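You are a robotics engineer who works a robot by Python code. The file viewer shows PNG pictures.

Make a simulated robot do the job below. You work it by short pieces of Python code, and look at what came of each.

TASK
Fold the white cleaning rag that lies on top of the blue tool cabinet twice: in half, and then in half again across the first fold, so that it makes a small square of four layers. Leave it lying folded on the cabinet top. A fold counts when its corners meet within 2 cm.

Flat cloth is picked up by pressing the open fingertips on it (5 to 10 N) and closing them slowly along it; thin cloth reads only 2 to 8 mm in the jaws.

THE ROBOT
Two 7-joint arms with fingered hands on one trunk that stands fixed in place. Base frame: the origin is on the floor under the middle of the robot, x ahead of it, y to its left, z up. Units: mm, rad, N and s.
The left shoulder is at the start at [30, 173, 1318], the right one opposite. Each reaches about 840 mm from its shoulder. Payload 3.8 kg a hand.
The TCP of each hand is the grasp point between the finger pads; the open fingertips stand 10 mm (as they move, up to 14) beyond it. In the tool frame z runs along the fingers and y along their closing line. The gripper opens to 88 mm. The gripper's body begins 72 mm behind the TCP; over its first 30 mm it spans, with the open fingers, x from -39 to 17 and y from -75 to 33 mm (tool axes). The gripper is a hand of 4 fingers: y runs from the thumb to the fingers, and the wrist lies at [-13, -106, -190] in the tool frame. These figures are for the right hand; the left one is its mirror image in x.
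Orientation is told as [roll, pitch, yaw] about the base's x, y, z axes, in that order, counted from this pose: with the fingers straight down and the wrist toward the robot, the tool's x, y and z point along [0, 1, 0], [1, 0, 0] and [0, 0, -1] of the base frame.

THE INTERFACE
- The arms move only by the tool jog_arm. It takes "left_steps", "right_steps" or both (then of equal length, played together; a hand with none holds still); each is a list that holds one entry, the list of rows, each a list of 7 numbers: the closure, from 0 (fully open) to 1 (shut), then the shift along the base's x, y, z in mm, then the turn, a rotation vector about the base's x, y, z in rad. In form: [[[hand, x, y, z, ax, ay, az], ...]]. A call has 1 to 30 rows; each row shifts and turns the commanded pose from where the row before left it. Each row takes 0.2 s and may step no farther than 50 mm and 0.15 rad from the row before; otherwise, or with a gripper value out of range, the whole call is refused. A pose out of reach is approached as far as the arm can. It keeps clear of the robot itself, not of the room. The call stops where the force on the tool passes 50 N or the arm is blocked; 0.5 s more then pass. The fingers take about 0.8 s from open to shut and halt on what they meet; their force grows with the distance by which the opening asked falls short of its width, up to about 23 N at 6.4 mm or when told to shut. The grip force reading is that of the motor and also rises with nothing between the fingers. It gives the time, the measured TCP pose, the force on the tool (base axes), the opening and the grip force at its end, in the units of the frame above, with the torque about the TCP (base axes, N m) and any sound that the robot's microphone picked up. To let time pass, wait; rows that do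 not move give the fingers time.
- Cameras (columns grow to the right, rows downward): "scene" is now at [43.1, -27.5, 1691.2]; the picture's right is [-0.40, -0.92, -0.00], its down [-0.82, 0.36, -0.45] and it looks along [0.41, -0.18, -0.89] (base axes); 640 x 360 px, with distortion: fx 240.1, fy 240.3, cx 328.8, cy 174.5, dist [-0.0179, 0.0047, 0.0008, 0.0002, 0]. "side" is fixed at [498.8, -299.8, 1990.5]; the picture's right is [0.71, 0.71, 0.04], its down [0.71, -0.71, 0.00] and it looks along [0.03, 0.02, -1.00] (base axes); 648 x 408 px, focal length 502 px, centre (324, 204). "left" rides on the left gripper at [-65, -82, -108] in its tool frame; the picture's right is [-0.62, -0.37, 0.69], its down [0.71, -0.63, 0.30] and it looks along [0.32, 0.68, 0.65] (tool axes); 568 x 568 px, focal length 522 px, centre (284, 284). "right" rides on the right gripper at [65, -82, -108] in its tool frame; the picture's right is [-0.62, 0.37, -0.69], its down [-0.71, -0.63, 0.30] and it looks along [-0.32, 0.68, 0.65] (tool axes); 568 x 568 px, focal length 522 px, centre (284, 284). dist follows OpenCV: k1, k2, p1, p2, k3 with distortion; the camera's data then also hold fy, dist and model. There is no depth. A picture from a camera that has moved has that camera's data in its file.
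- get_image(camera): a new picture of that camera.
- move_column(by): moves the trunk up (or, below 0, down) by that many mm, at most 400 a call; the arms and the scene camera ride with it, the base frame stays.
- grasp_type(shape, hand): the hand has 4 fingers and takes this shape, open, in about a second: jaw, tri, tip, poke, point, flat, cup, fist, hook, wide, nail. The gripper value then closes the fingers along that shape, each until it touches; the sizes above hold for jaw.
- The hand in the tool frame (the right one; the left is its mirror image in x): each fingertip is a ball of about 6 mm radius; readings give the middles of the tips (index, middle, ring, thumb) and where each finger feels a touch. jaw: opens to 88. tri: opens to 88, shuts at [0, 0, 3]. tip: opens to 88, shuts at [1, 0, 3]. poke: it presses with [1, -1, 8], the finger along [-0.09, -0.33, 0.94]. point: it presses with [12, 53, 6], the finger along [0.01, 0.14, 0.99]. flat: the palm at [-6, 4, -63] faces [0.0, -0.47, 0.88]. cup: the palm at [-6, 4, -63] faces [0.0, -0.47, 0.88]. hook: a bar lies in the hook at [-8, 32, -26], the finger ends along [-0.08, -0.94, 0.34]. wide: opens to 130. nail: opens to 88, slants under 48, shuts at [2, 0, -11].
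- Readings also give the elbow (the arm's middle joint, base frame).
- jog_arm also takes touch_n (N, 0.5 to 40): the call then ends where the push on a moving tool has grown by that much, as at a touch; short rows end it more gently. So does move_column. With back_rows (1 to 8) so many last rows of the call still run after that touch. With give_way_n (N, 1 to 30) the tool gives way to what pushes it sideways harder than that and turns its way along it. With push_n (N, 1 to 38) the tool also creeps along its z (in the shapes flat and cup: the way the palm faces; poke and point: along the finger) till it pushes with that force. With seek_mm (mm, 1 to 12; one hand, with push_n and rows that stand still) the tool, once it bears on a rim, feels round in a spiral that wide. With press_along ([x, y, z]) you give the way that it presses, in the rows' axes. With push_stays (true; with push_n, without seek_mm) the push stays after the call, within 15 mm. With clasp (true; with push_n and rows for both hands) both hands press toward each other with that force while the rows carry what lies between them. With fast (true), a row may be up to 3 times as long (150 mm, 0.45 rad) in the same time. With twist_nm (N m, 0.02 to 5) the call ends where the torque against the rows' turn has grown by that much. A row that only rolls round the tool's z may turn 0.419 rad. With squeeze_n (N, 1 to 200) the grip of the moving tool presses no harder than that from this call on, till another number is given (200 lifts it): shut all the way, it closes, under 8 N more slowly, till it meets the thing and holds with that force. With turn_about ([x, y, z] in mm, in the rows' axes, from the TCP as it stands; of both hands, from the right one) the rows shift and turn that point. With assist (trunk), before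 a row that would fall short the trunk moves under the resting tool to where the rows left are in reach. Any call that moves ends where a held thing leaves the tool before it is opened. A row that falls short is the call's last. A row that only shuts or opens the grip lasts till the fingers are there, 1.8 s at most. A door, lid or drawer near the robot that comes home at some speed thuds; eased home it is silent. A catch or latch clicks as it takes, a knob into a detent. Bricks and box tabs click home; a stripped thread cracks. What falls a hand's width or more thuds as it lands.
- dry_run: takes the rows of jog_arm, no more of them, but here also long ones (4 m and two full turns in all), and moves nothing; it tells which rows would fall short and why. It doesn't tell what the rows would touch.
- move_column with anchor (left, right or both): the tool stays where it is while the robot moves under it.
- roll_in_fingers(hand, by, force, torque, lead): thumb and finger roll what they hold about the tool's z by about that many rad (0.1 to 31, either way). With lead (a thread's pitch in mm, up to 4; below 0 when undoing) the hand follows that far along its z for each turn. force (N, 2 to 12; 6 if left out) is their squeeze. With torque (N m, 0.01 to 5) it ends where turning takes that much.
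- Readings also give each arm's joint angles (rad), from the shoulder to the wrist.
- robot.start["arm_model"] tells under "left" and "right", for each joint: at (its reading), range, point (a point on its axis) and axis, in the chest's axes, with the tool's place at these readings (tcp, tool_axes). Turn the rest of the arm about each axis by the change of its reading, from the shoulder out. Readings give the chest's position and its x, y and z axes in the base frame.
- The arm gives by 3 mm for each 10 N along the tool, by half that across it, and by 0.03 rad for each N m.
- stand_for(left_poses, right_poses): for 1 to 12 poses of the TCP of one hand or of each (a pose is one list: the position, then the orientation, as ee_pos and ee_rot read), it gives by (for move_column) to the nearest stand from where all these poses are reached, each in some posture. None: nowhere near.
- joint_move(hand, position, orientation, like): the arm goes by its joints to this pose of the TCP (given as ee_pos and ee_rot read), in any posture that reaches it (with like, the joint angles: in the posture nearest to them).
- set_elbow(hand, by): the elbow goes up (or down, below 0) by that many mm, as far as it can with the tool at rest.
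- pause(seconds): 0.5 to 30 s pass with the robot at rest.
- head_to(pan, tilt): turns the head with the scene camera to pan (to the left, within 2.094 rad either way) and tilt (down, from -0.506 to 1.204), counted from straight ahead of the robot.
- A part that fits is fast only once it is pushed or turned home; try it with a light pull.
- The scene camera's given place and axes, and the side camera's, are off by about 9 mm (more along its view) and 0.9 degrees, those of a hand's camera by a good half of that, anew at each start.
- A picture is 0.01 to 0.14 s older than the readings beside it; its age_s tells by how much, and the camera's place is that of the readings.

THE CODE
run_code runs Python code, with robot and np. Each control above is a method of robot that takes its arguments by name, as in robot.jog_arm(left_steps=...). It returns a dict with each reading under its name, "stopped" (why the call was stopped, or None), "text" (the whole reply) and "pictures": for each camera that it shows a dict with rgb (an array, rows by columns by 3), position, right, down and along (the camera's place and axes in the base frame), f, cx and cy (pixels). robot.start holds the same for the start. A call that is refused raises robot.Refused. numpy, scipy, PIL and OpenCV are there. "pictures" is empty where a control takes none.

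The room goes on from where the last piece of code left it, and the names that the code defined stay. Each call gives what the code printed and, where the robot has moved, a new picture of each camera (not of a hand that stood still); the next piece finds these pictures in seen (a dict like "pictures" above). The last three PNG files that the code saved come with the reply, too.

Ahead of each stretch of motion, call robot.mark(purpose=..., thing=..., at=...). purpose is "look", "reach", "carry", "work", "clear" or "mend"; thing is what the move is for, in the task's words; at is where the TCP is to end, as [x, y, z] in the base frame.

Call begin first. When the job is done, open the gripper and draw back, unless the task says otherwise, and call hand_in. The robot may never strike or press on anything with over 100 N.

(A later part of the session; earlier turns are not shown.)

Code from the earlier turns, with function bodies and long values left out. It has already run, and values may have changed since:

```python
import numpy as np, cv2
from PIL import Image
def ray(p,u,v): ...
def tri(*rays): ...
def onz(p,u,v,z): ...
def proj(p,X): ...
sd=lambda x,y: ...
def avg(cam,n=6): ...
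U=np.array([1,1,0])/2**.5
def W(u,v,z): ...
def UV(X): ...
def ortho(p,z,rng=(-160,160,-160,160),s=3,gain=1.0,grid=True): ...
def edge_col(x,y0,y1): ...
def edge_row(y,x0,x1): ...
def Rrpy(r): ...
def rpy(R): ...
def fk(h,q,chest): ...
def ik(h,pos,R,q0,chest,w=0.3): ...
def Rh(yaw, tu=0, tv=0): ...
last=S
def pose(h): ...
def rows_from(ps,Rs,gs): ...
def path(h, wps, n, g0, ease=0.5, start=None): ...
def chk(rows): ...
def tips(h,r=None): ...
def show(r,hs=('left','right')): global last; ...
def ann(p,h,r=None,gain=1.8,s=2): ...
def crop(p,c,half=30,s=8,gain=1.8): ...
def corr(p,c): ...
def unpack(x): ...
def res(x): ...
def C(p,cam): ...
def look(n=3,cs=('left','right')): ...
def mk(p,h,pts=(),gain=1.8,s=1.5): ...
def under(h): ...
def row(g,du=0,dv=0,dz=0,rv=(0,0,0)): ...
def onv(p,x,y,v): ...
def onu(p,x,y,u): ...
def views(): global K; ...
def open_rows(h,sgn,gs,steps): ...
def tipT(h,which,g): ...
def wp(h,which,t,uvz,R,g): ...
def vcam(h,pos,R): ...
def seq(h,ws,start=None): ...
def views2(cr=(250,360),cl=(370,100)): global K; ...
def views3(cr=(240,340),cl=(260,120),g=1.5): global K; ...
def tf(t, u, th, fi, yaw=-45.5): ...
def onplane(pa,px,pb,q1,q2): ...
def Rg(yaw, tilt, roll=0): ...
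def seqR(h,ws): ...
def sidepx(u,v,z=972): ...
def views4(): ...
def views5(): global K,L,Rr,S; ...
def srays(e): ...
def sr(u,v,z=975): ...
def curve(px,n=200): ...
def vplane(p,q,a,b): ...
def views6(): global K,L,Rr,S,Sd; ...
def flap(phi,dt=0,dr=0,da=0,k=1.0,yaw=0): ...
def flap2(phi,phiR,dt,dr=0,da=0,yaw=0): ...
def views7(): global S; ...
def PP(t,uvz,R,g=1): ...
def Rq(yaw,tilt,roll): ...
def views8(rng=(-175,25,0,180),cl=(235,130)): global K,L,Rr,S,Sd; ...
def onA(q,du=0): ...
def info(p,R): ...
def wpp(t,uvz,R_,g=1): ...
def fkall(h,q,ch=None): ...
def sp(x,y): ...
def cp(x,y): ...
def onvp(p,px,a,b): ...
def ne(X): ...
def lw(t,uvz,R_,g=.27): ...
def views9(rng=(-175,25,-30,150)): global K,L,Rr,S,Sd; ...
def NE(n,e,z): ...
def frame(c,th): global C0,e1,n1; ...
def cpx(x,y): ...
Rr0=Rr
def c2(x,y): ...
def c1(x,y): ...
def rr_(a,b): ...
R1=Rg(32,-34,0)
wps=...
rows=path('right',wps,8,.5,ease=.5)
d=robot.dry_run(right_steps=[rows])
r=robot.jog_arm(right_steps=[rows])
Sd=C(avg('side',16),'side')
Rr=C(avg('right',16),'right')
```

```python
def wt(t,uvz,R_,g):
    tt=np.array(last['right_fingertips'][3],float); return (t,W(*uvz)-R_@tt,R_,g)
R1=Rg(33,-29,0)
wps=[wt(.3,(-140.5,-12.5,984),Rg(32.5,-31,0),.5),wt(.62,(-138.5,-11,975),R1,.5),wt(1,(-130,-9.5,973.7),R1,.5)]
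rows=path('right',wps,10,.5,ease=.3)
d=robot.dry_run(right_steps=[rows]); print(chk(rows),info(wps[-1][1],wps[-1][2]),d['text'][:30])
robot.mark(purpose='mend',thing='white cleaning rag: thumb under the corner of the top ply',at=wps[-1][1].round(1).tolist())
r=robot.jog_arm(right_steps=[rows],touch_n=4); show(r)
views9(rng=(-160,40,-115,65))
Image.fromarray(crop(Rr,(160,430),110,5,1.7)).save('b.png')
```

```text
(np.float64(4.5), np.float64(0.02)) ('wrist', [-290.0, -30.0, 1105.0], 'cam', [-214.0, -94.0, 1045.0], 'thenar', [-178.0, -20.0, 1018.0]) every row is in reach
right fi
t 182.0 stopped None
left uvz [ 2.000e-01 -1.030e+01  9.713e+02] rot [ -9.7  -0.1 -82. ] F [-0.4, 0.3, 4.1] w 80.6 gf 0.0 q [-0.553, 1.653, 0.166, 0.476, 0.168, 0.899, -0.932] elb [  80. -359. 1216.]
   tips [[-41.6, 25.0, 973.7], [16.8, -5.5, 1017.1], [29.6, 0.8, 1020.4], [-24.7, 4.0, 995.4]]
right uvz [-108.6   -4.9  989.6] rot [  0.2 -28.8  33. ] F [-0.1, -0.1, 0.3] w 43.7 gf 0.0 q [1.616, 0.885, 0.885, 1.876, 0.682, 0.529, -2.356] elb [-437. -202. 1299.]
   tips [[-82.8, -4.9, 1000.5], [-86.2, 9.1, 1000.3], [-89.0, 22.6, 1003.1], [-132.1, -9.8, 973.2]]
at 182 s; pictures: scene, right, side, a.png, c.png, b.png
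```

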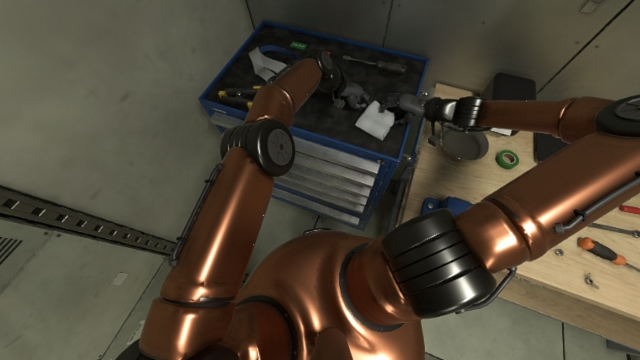

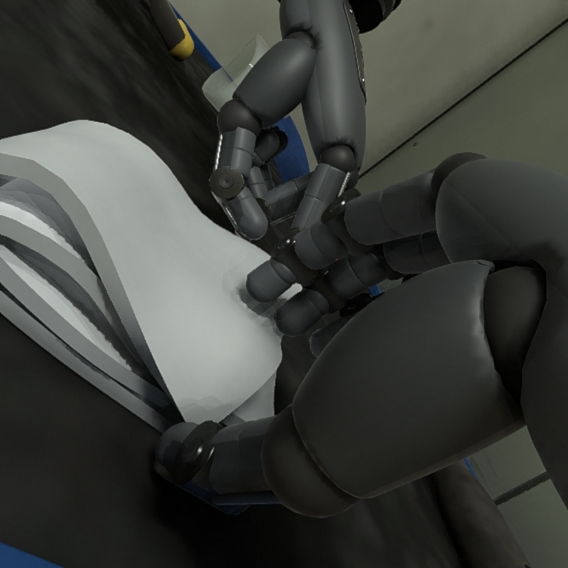

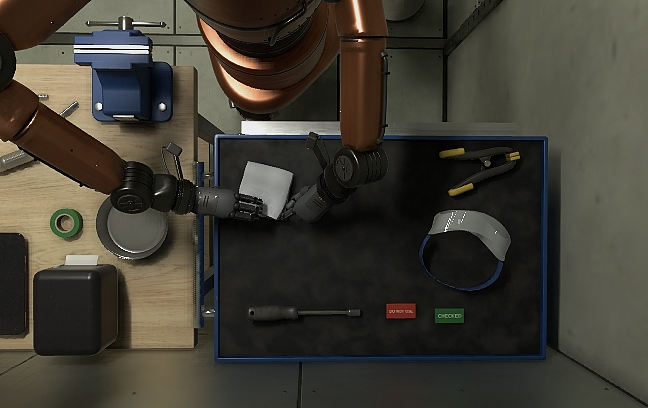

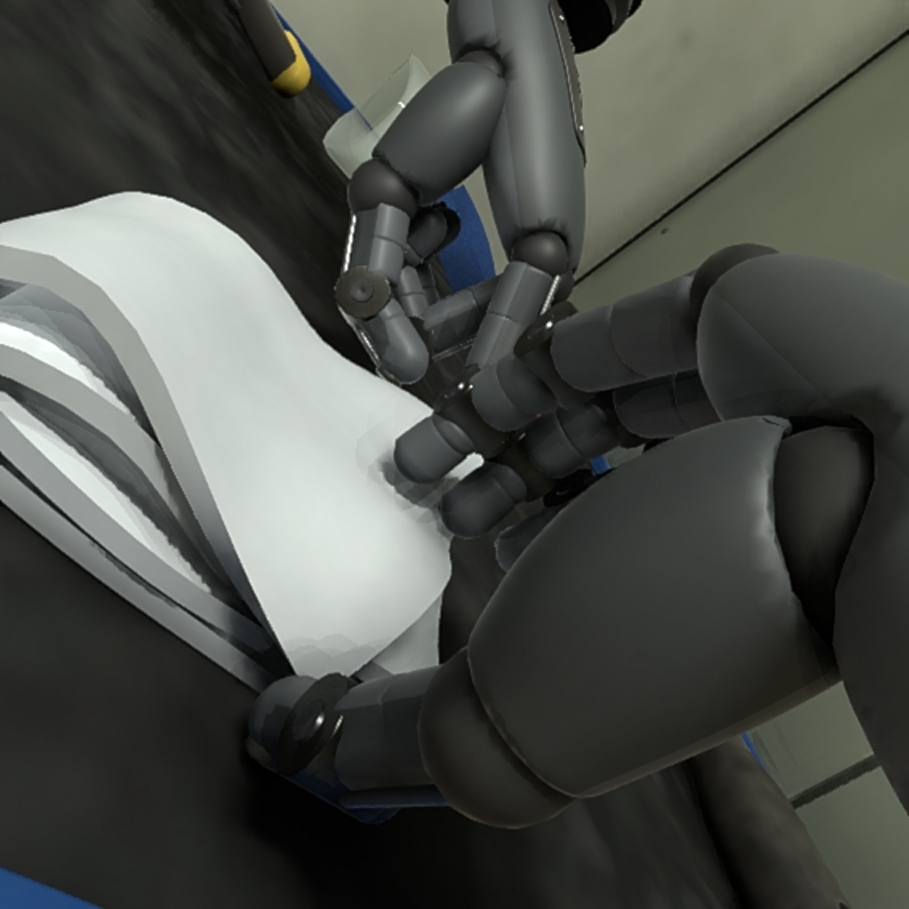

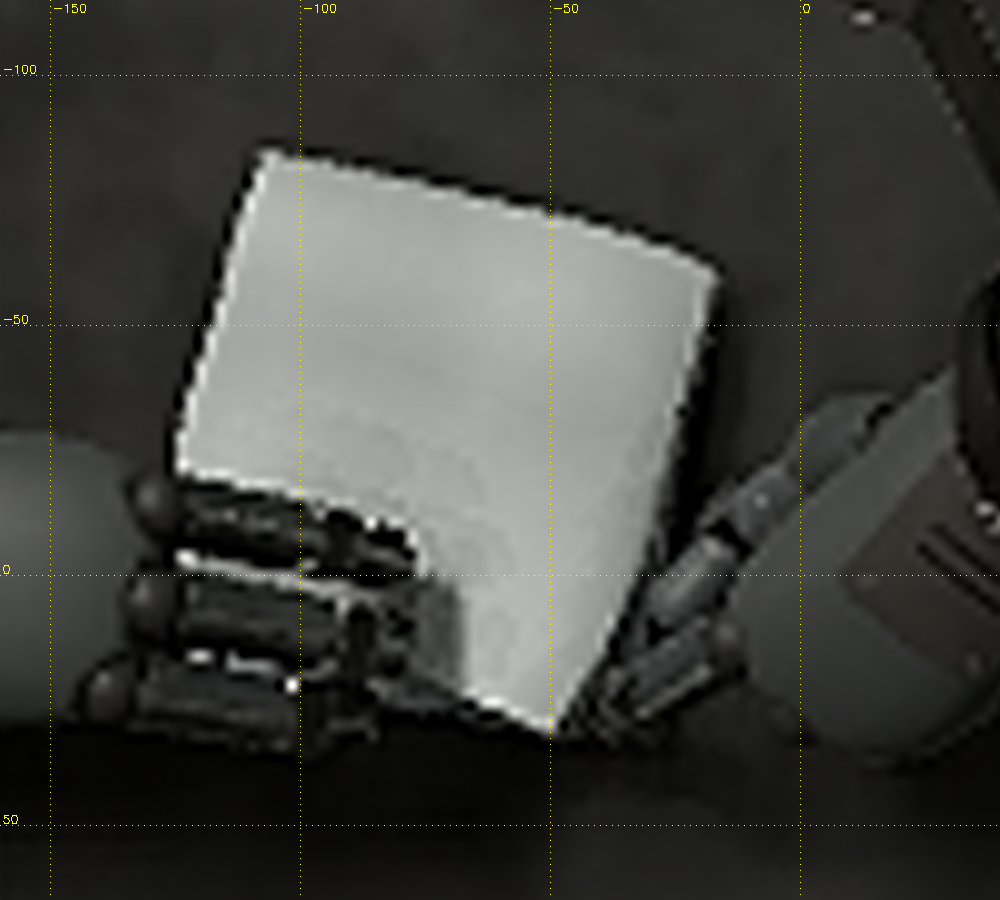

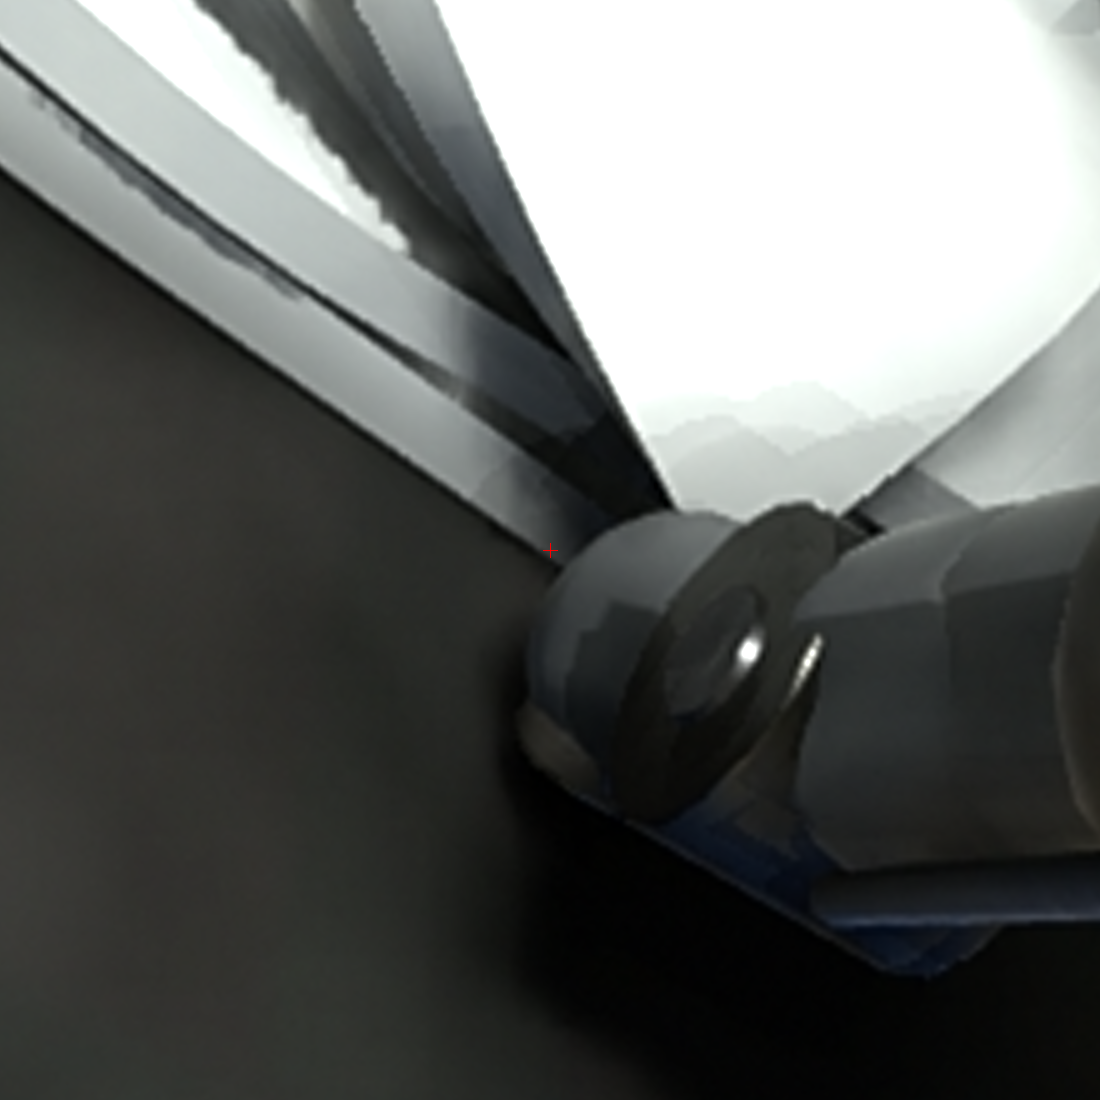

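```python
R1=Rg(33,-29,0)
wps=[wt(.3,(-139,-10.5,979),R1,.5),wt(.5,(-144,-14,981),R1,.5),wt(.8,(-139,-33,977),R1,.5),wt(1,(-133.5,-39,974.5),R1,.5)]
rows=path('right',wps,10,.5,ease=.3)
d=robot.dry_run(right_steps=[rows]); print(chk(rows),info(wps[-1][1],wps[-1][2]),d['text'][:30])
print([UV(wps[-1][1]+R1@np.array(t)).round(0).tolist() for t in last['right_fingertips']])
```

```text
(np.float64(9.4), np.float64(0.002)) ('wrist', [-294.0, -60.0, 1106.0], 'cam', [-218.0, -124.0, 1046.0], 'thenar', [-181.0, -49.0, 1019.0]) every row is in reach
right fi
[[-84.0, -34.0, 1002.0], [-88.0, -20.0, 1002.0], [-91.0, -7.0, 1005.0], [-134.0, -39.0, 974.0]]
at 182 s; pictures: scene, side
```

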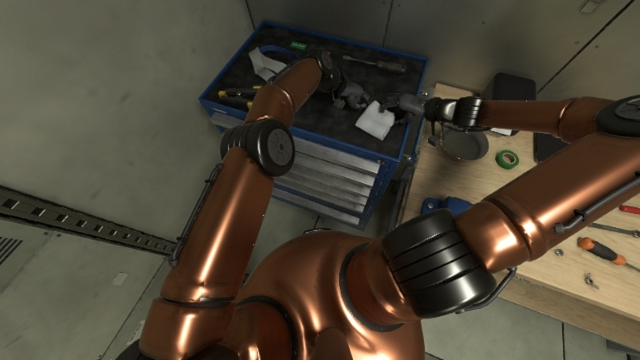

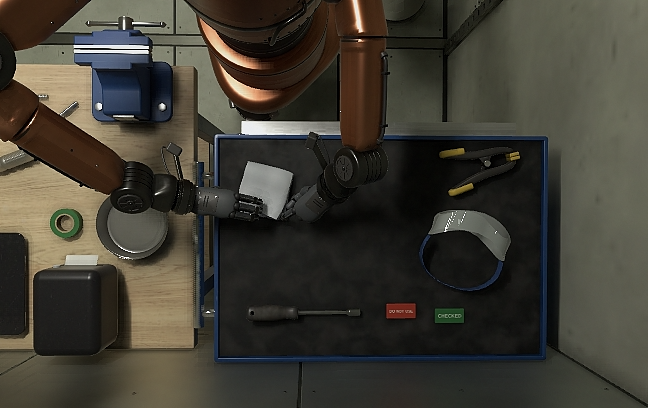

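```python
wps=[wt(.3,(-139,-10.5,979),Rg(33,-29,0),.5),wt(.5,(-144,-14,982),Rg(33,-30,0),.5),wt(.8,(-139,-33,978),Rg(33,-33,0),.5),wt(1,(-132,-39,974.5),Rg(33,-35,0),.5)]
rows=path('right',wps,10,.5,ease=.3)
robot.mark(purpose='mend',thing='white cleaning rag: thumb under the edge of the top ply',at=wps[-1][1].round(1).tolist())
r=robot.jog_arm(right_steps=[rows],touch_n=4); show(r)
views9(rng=(-160,40,-115,65))
Image.fromarray(crop(Rr,(160,430),110,5,1.7)).save('b.png')
```

```text
t 184.7 stopped None
left uvz [ 1.000e-01 -1.020e+01  9.711e+02] rot [ -9.7  -0.1 -82. ] F [0.0, -0.5, 1.9] w 80.6 gf 0.0 q [-0.553, 1.655, 0.166, 0.475, 0.168, 0.899, -0.932] elb [  80. -359. 1216.]
   tips [[-40.6, 26.0, 972.9], [16.7, -5.4, 1016.9], [29.5, 0.9, 1020.2], [-24.8, 4.1, 995.2]]
right uvz [-109.2  -35.2  993.8] rot [  0.3 -35.1  32.9] F [0.2, -0.9, 0.5] w 43.7 gf 0.0 q [1.754, 0.965, 0.974, 1.977, 0.709, 0.534, -2.485] elb [-466. -225. 1276.]
   tips [[-84.7, -35.4, 1007.5], [-88.1, -21.4, 1007.2], [-91.2, -7.9, 1009.9], [-130.7, -39.8, 974.9]]
at 185 s; pictures: scene, right, side, a.png, c.png, b.png
```

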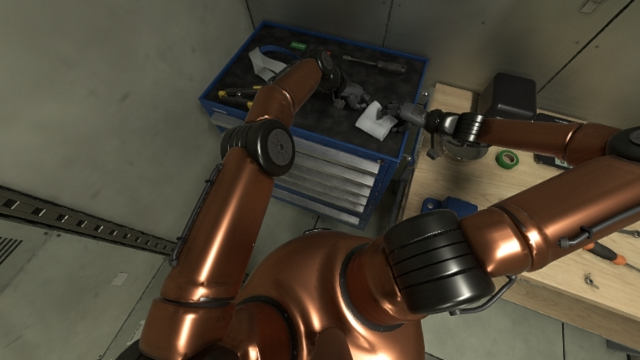

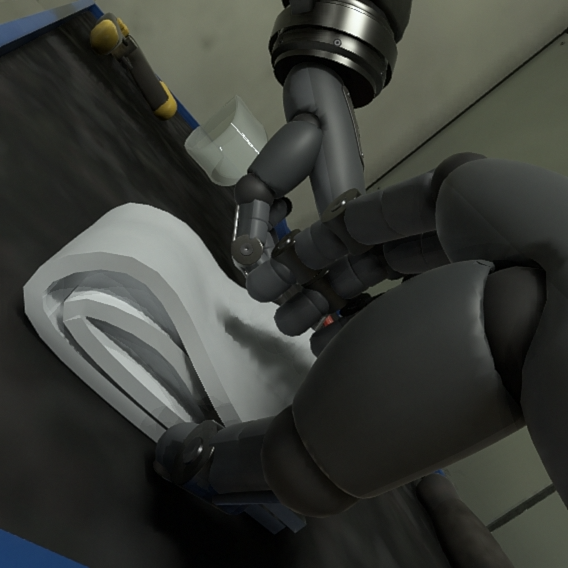

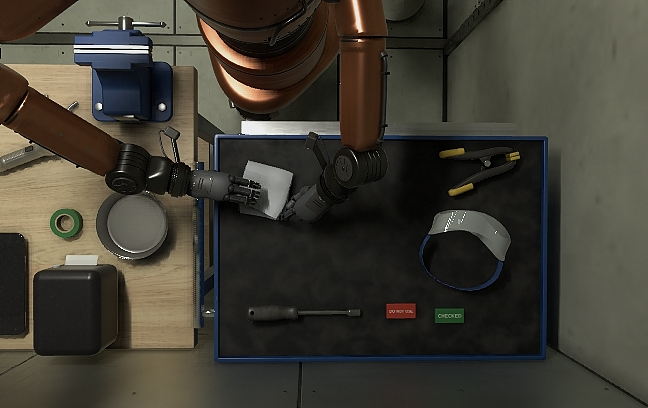

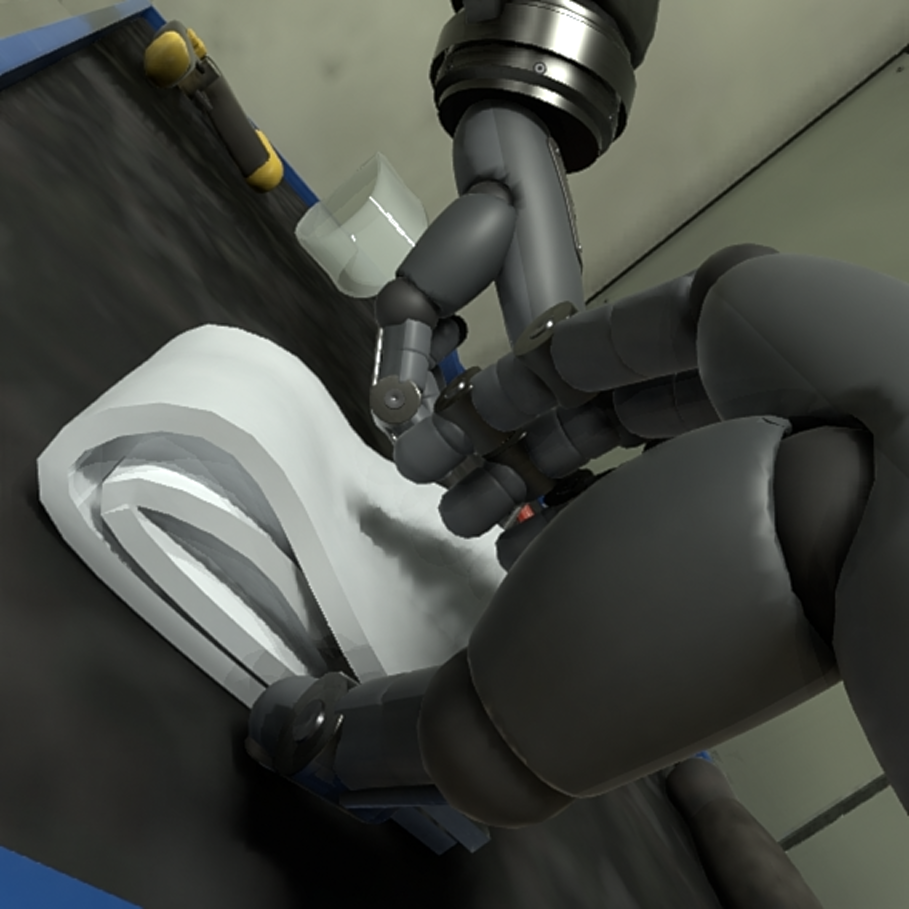

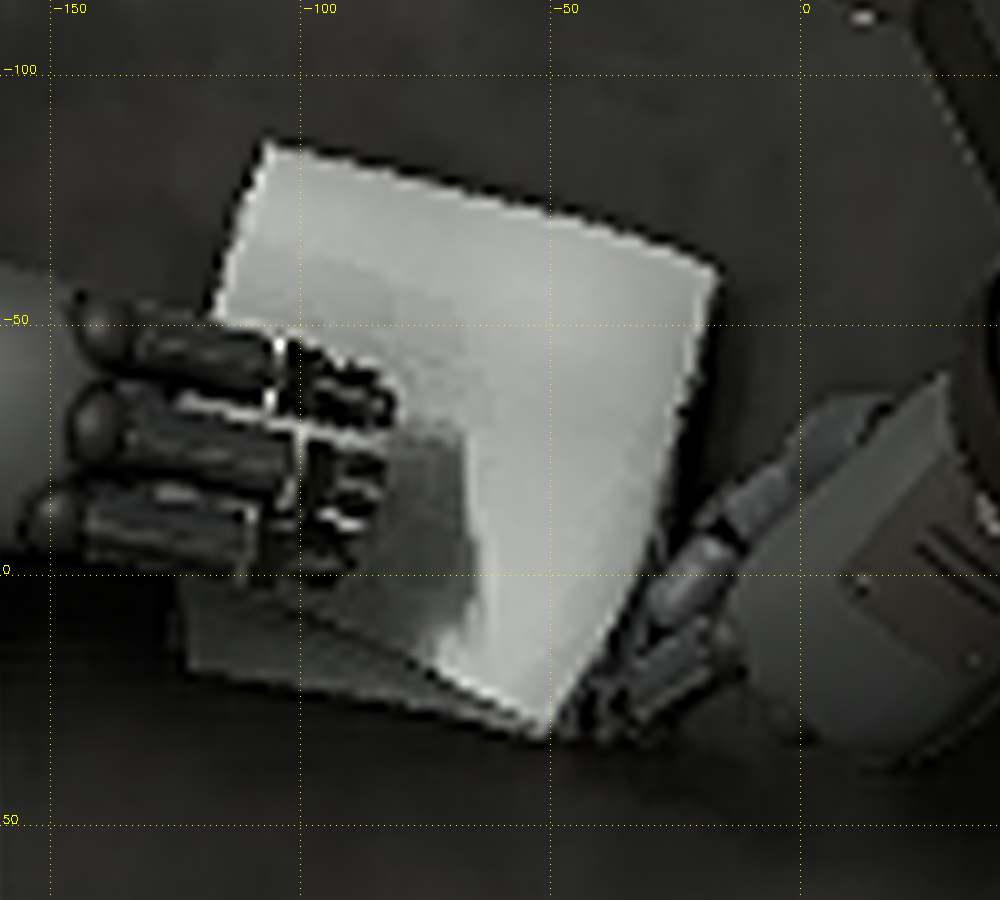

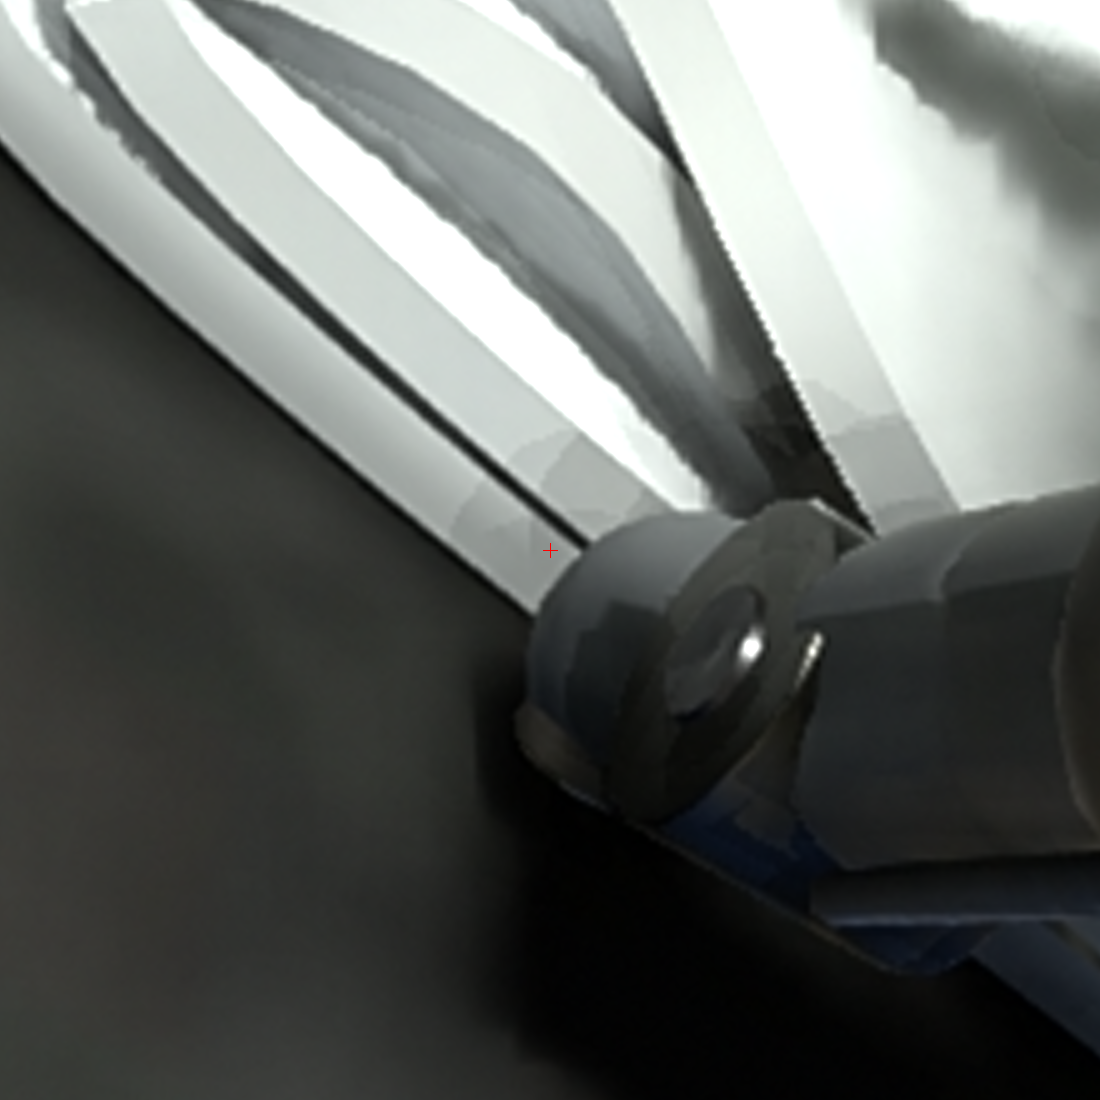

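```python
Sd=C(avg('side',16),'side'); Rr=C(avg('right',16),'right')
def c3(x,y): return (50+x/5,320+y/5)
print('C bottom',[UV(onz(Rr,*c3(x,y),965.3))[:2].round(1).tolist() for x,y in ((100,245),(300,425),(525,610))],[UV(onz(Rr,x/1.6,y/1.6,965.3))[:2].round(1).tolist() for x,y in ((400,822),(438,853))])
for nm,pts in (('A bottom',[(680,160),(770,330),(870,525)]),('A top',[(780,140),(870,340),(957,510)])):
    print(nm,[onvp(Rr,c3(x,y),(-118,-52),(-129.5,-19)).round(1).tolist() for x,y in pts])
Image.fromarray(ortho(Sd,986,rng=(-150,-60,-60,30),s=11,gain=1.7)).save('c.png')
Image.fromarray(crop(Rr,(270,510),45,11,3)).save('a.png')
```

```text
C bottom [[-111.8, -64.7], [-114.8, -51.8], [-117.3, -36.2]] [[-120.9, 2.5], [-122.5, 13.5]]
A bottom [[-118.0, -52.1, 990.4], [-121.0, -43.4, 988.0], [-124.6, -33.1, 984.9]]
A top [[-118.7, -50.1, 994.7], [-122.1, -40.2, 991.4], [-125.3, -31.1, 988.8]]
at 185 s; pictures: c.png, a.png
```

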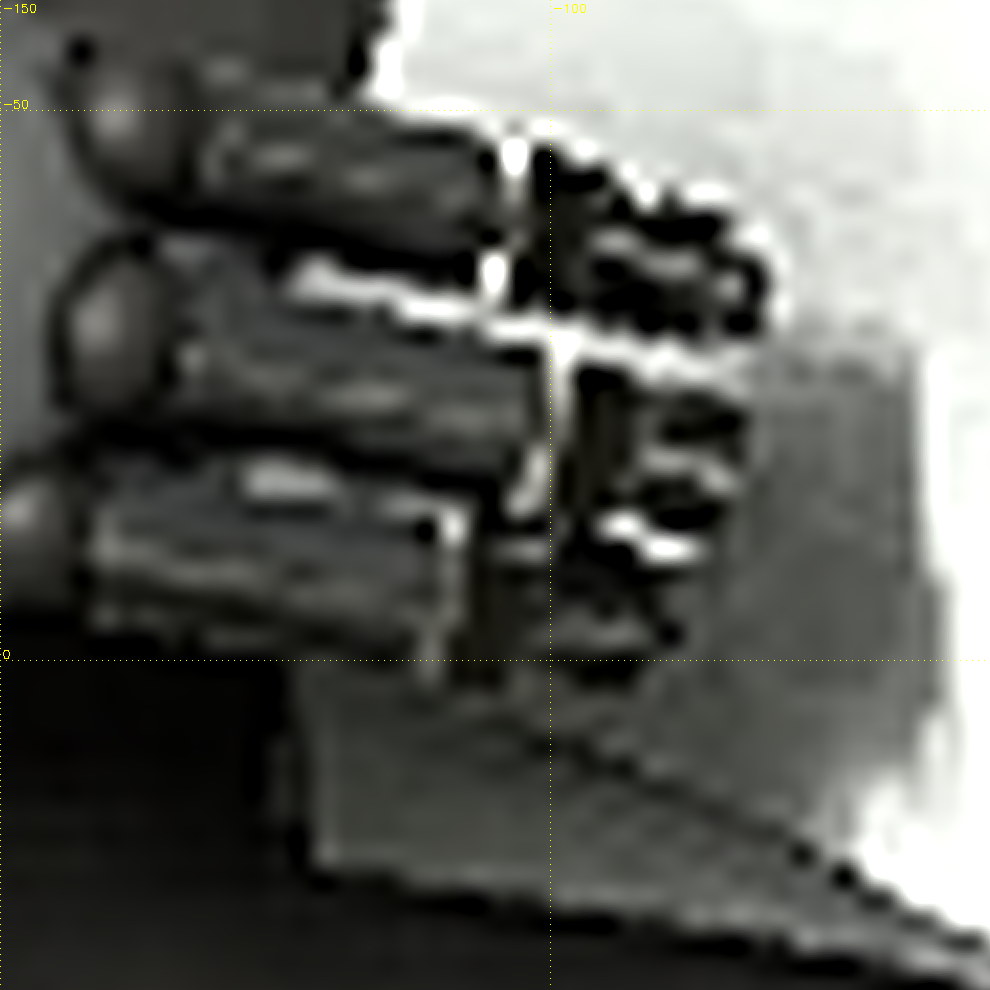

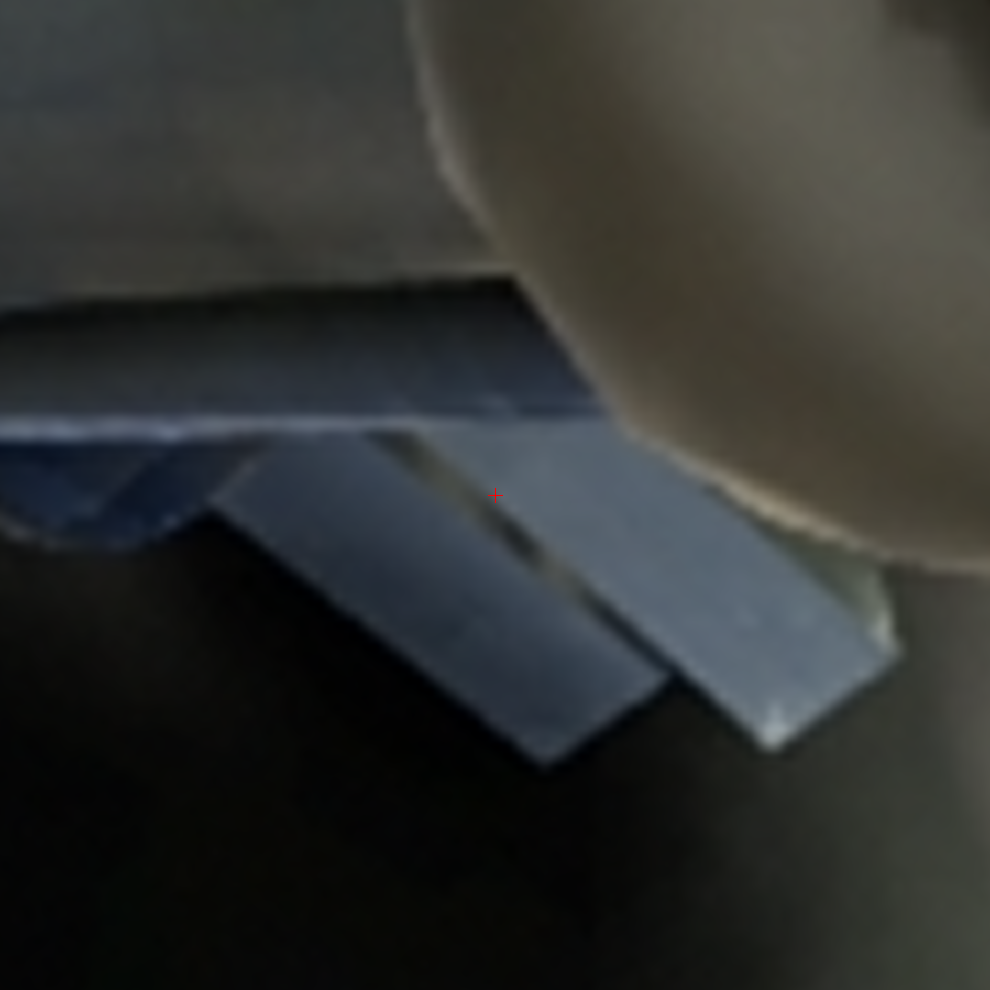

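```python
frame((-126,13),11)
a_,b_=(-107.5,-87),(-117.5,-52)
for nm,pts in (('outer top',[(38,470),(50,440),(90,415),(140,404),(210,415),(265,455),(305,520),(345,600),(385,670)]),('outer under',[(72,470),(100,448),(150,433),(210,445),(255,490),(295,560)]),('inner top',[(103,490),(130,478),(200,500),(260,535),(295,565)])):
    print(nm,[ne(onvp(Rr,(x/1.6,y/1.6),a_,b_)).tolist() for x,y in pts])
Image.fromarray(crop(Rr,(120,320),110,5,1.3)).save('a.png')
```

```text
outer top [[-1.2, -99.0, 972.1], [-1.0, -101.0, 976.6], [-1.1, -100.0, 983.4], [-1.3, -96.8, 989.7], [-2.0, -89.7, 996.0], [-2.7, -80.6, 997.9], [-3.7, -69.7, 995.6], [-4.8, -56.3, 991.6], [-6.0, -43.3, 988.5]]
outer under [[-1.4, -96.0, 975.7], [-1.4, -95.8, 981.0], [-1.7, -93.0, 987.8], [-2.2, -86.6, 993.0], [-3.0, -77.7, 993.2], [-4.0, -65.9, 990.3]]
inner top [[-1.8, -91.2, 976.9], [-1.9, -90.1, 981.0], [-2.7, -81.5, 986.2], [-3.5, -72.1, 989.1], [-4.1, -65.3, 989.8]]
at 185 s; pictures: a.png
```

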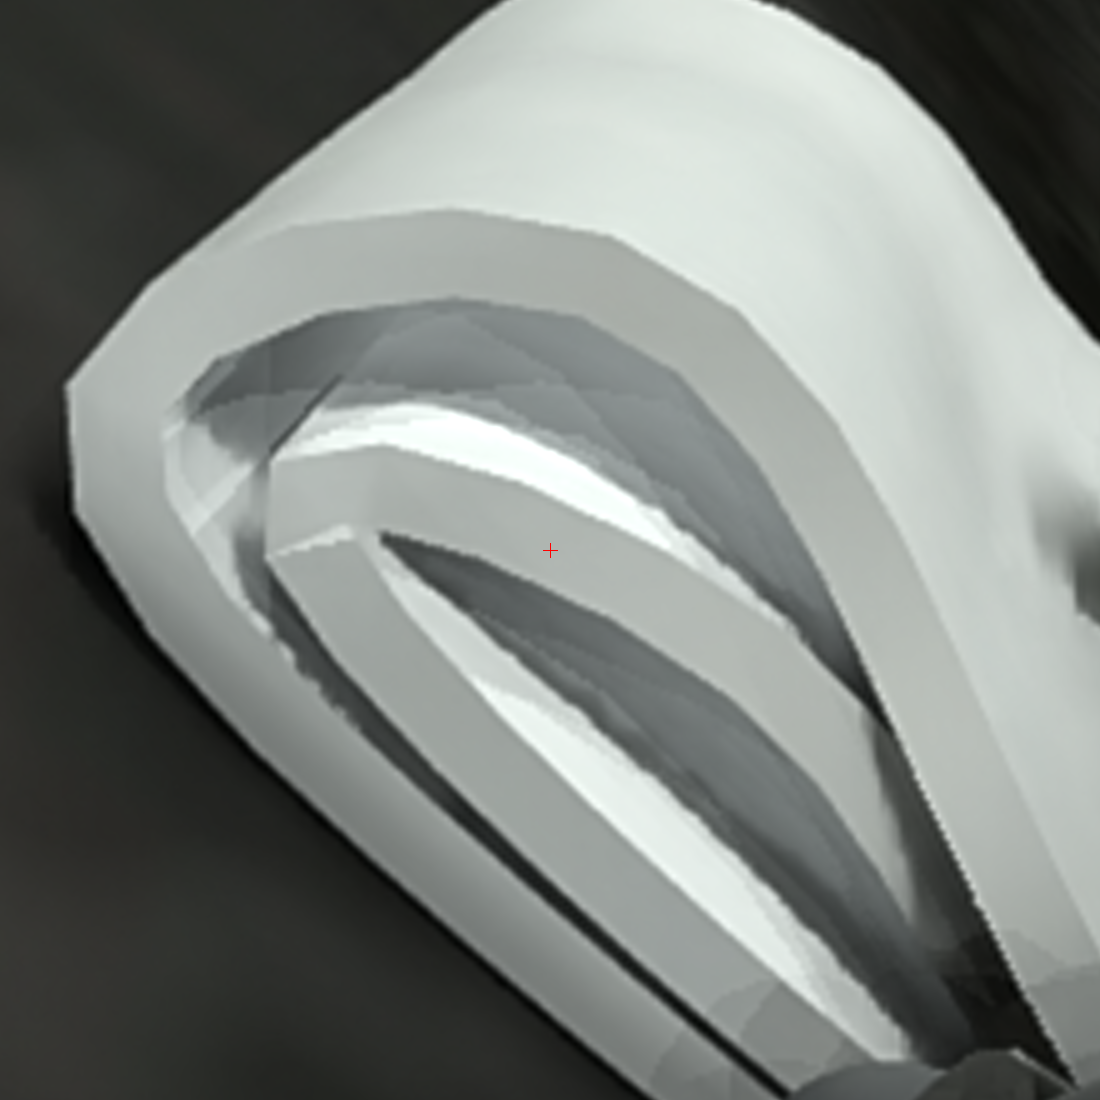

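```python
R1=Rg(33,-35,0)
wps=[wt(.12,(-134.5,-43,981),R1,.5),wt(.35,(-128,-66,1001),R1,.5),wt(.56,NE(7,-106,1005),R1,.5),wt(.68,NE(12,-104,999.5),R1,.5),wt(1,NE(12,-84,999),R1,.5)]
rows=path('right',wps,22,.5,ease=.15)
d=robot.dry_run(right_steps=[rows]); print(chk(rows),info(wps[-1][1],wps[-1][2]),d['text'][:30])
robot.mark(purpose='mend',thing='white cleaning rag: feed the slack of the top ply forward',at=wps[-1][1].round(1).tolist())
r=robot.jog_arm(right_steps=[rows]); show(r); print(ne(UV(tips('right')[3])))
views9(rng=(-160,40,-115,65))
Image.fromarray(ortho(Sd,982,rng=(-150,-35,-40,45),s=10,gain=1.3)).save('b.png')
```

```text
(np.float64(11.4), np.float64(0.002)) ('wrist', [-271.0, -91.0, 1113.0], 'cam', [-189.0, -153.0, 1059.0], 'thenar', [-150.0, -78.0, 1038.0]) every row is in reach
right fi
t 189.4 stopped None
left uvz [-1.000e-01 -1.010e+01  9.712e+02] rot [ -9.7  -0.1 -82. ] F [0.0, -0.1, 2.8] w 80.6 gf 0.1 q [-0.553, 1.658, 0.166, 0.469, 0.168, 0.901, -0.932] elb [  81. -362. 1218.]
   tips [[-40.7, 25.1, 973.5], [16.5, -5.3, 1017.0], [29.3, 0.9, 1020.3], [-25.0, 4.1, 995.3]]
right uvz [ -75.3  -62.  1017.9] rot [  0.2 -35.1  32.9] F [-0.8, -0.2, -0.4] w 43.7 gf 0.1 q [1.785, 0.956, 1.077, 2.131, 0.806, 0.386, -2.553] elb [-467. -228. 1283.]
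   tips [[-50.8, -62.2, 1031.6], [-54.3, -48.2, 1031.3], [-57.4, -34.7, 1034.0], [-96.9, -66.5, 999.0]]
[ 13.4 -83.6 999. ]
at 189 s; pictures: scene, right, side, a.png, c.png, b.png
```

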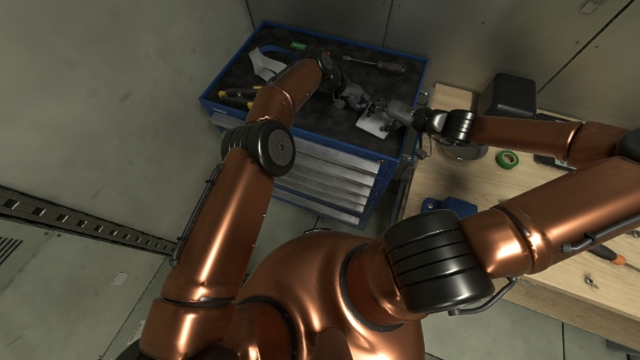

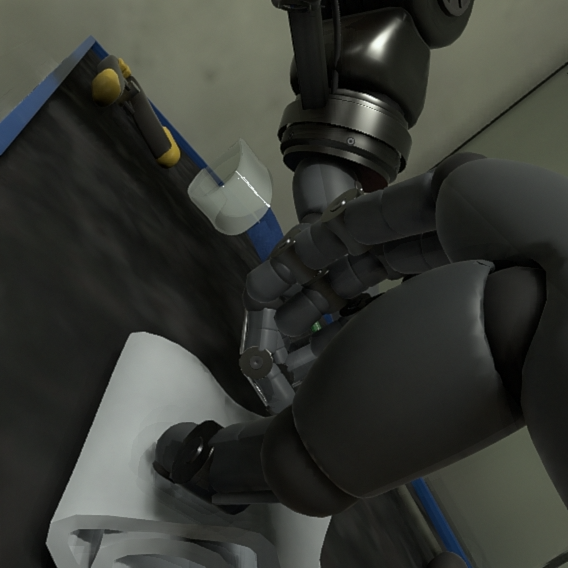

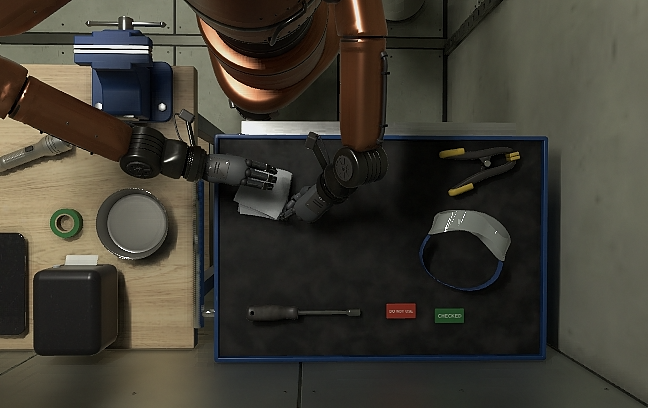

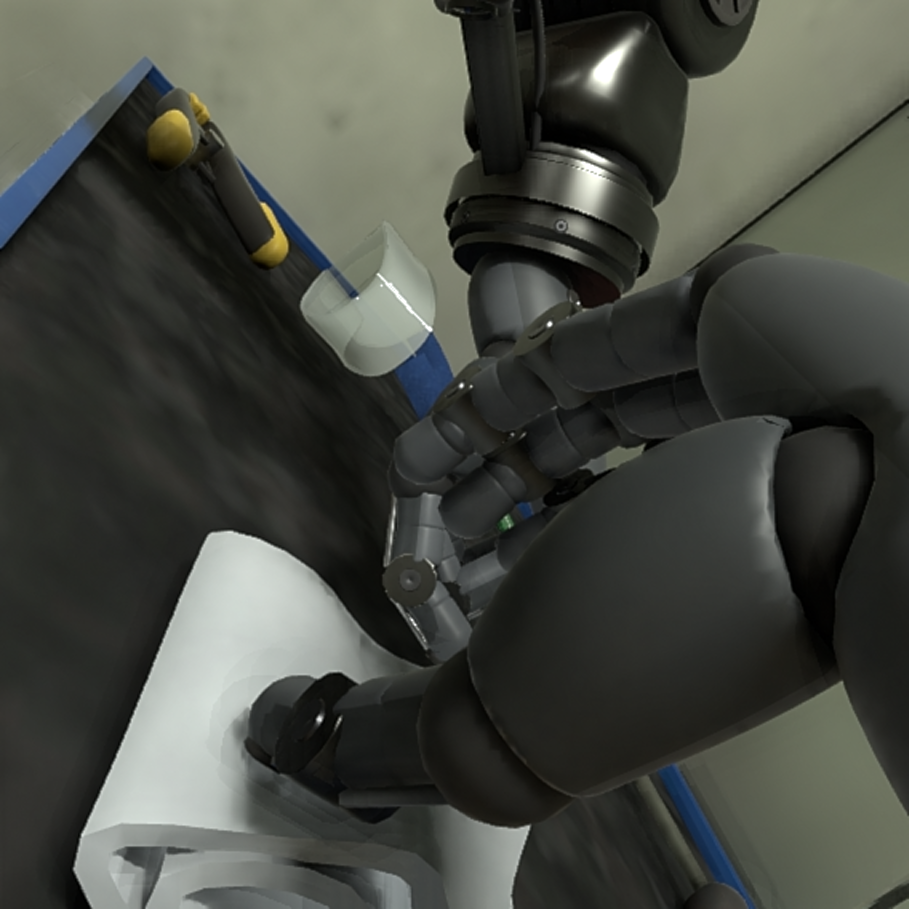

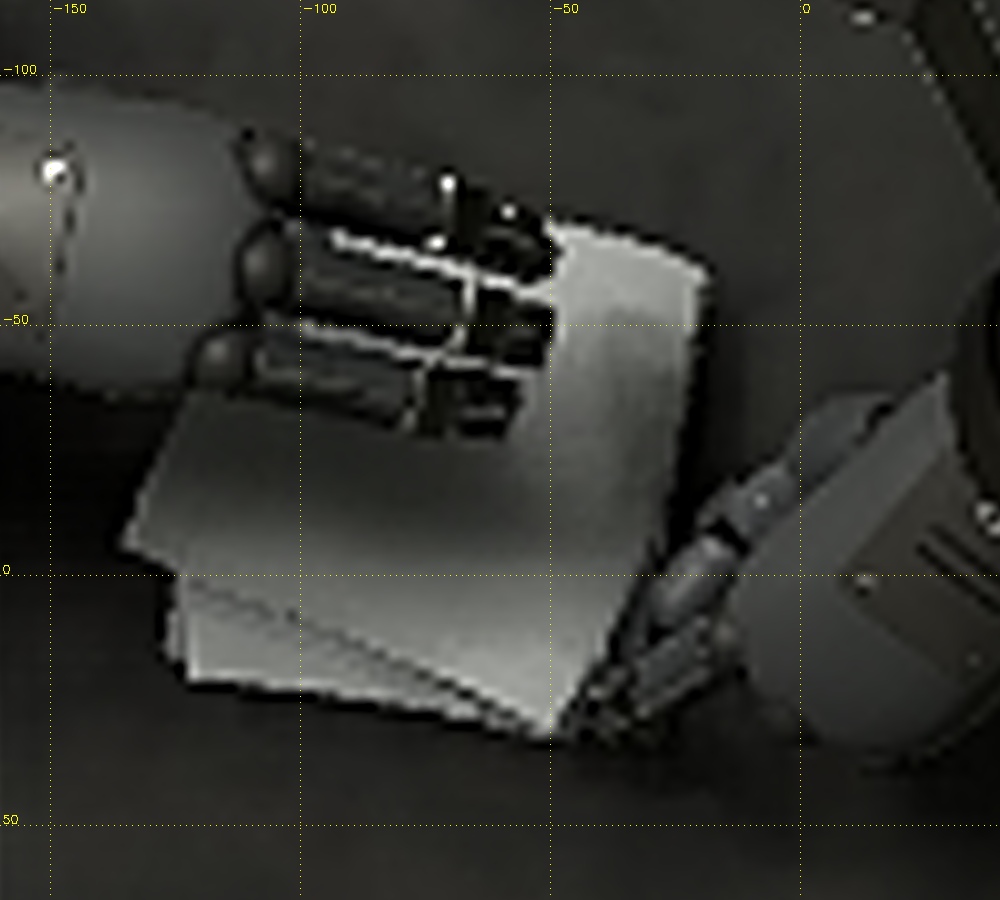

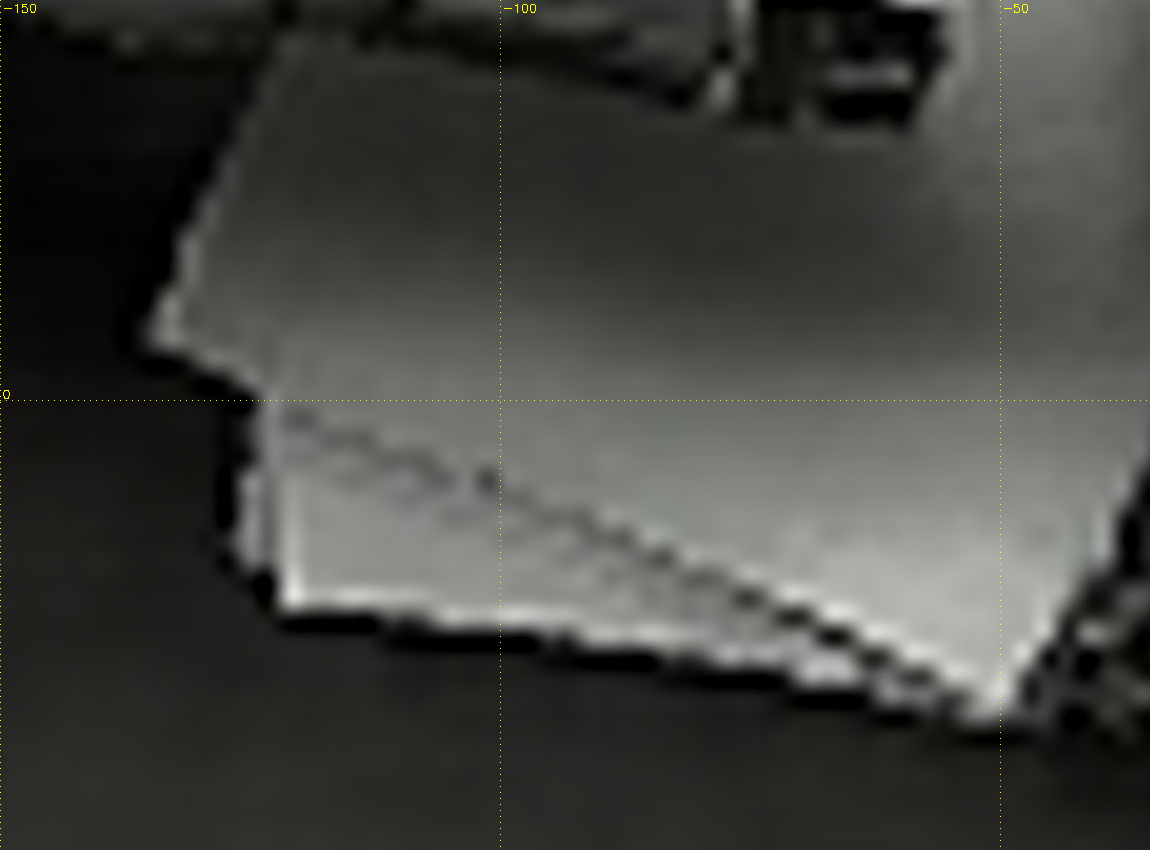

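```python
R1=Rg(33,-40,0)
wr=[wt(.3,(-98,-66,1013),Rg(33,-35,0),.5),wt(.7,(-135,-62,1014),Rg(33,-38,0),.5),wt(1,(-150,-58,1008),R1,.5)]
RL=Rg(-80,0,-8)
wl=[lw(.3,(-38,24,988),Rg(-82,0,-10)),lw(.68,(-40,21,1011),Rg(-81,0,-9)),lw(1,(-55,18,1013),RL)]
rr=path('right',wr,10,.5,ease=.5); rl=path('left',wl,10,.27,ease=.5)
d=robot.dry_run(right_steps=[rr],left_steps=[rl]); print(chk(rr),chk(rl),d['text'][:30])
robot.mark(purpose='mend',thing='white cleaning rag: crease at the upper folded corner',at=wl[-1][1].round(1).tolist())
r=robot.jog_arm(right_steps=[rr],left_steps=[rl]); show(r)
views9(rng=(-160,40,-115,65))
```

```text
(np.float64(15.6), np.float64(0.017)) (np.float64(9.8), np.float64(0.009)) every row is in reach
left fin
t 191.9 stopped None
left uvz [ -13.   -19.  1009.3] rot [ -8.1   0.2 -79.9] F [-0.1, -0.5, 0.0] w 0.0 gf 0.1 q [-0.586, 1.447, 0.148, 0.801, 0.162, 0.733, -0.866] elb [  86. -368. 1286.]
   tips [[-52.4, 17.4, 1011.4], [2.6, -15.3, 1055.6], [15.4, -9.6, 1059.3], [-38.0, -4.1, 1032.9]]
right uvz [-131.7  -52.3 1028.9] rot [ -0.5 -39.9  33.5] F [-0.1, -0.9, 0.1] w 43.7 gf 0.0 q [1.897, 0.923, 1.049, 2.049, 0.723, 0.632, -2.51] elb [-487. -257. 1296.]
   tips [[-108.3, -53.0, 1044.4], [-111.7, -39.0, 1044.3], [-115.0, -25.6, 1047.1], [-151.7, -56.3, 1008.2]]
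at 192 s; pictures: scene, right, left, side, a.png, b.png, c.png
```

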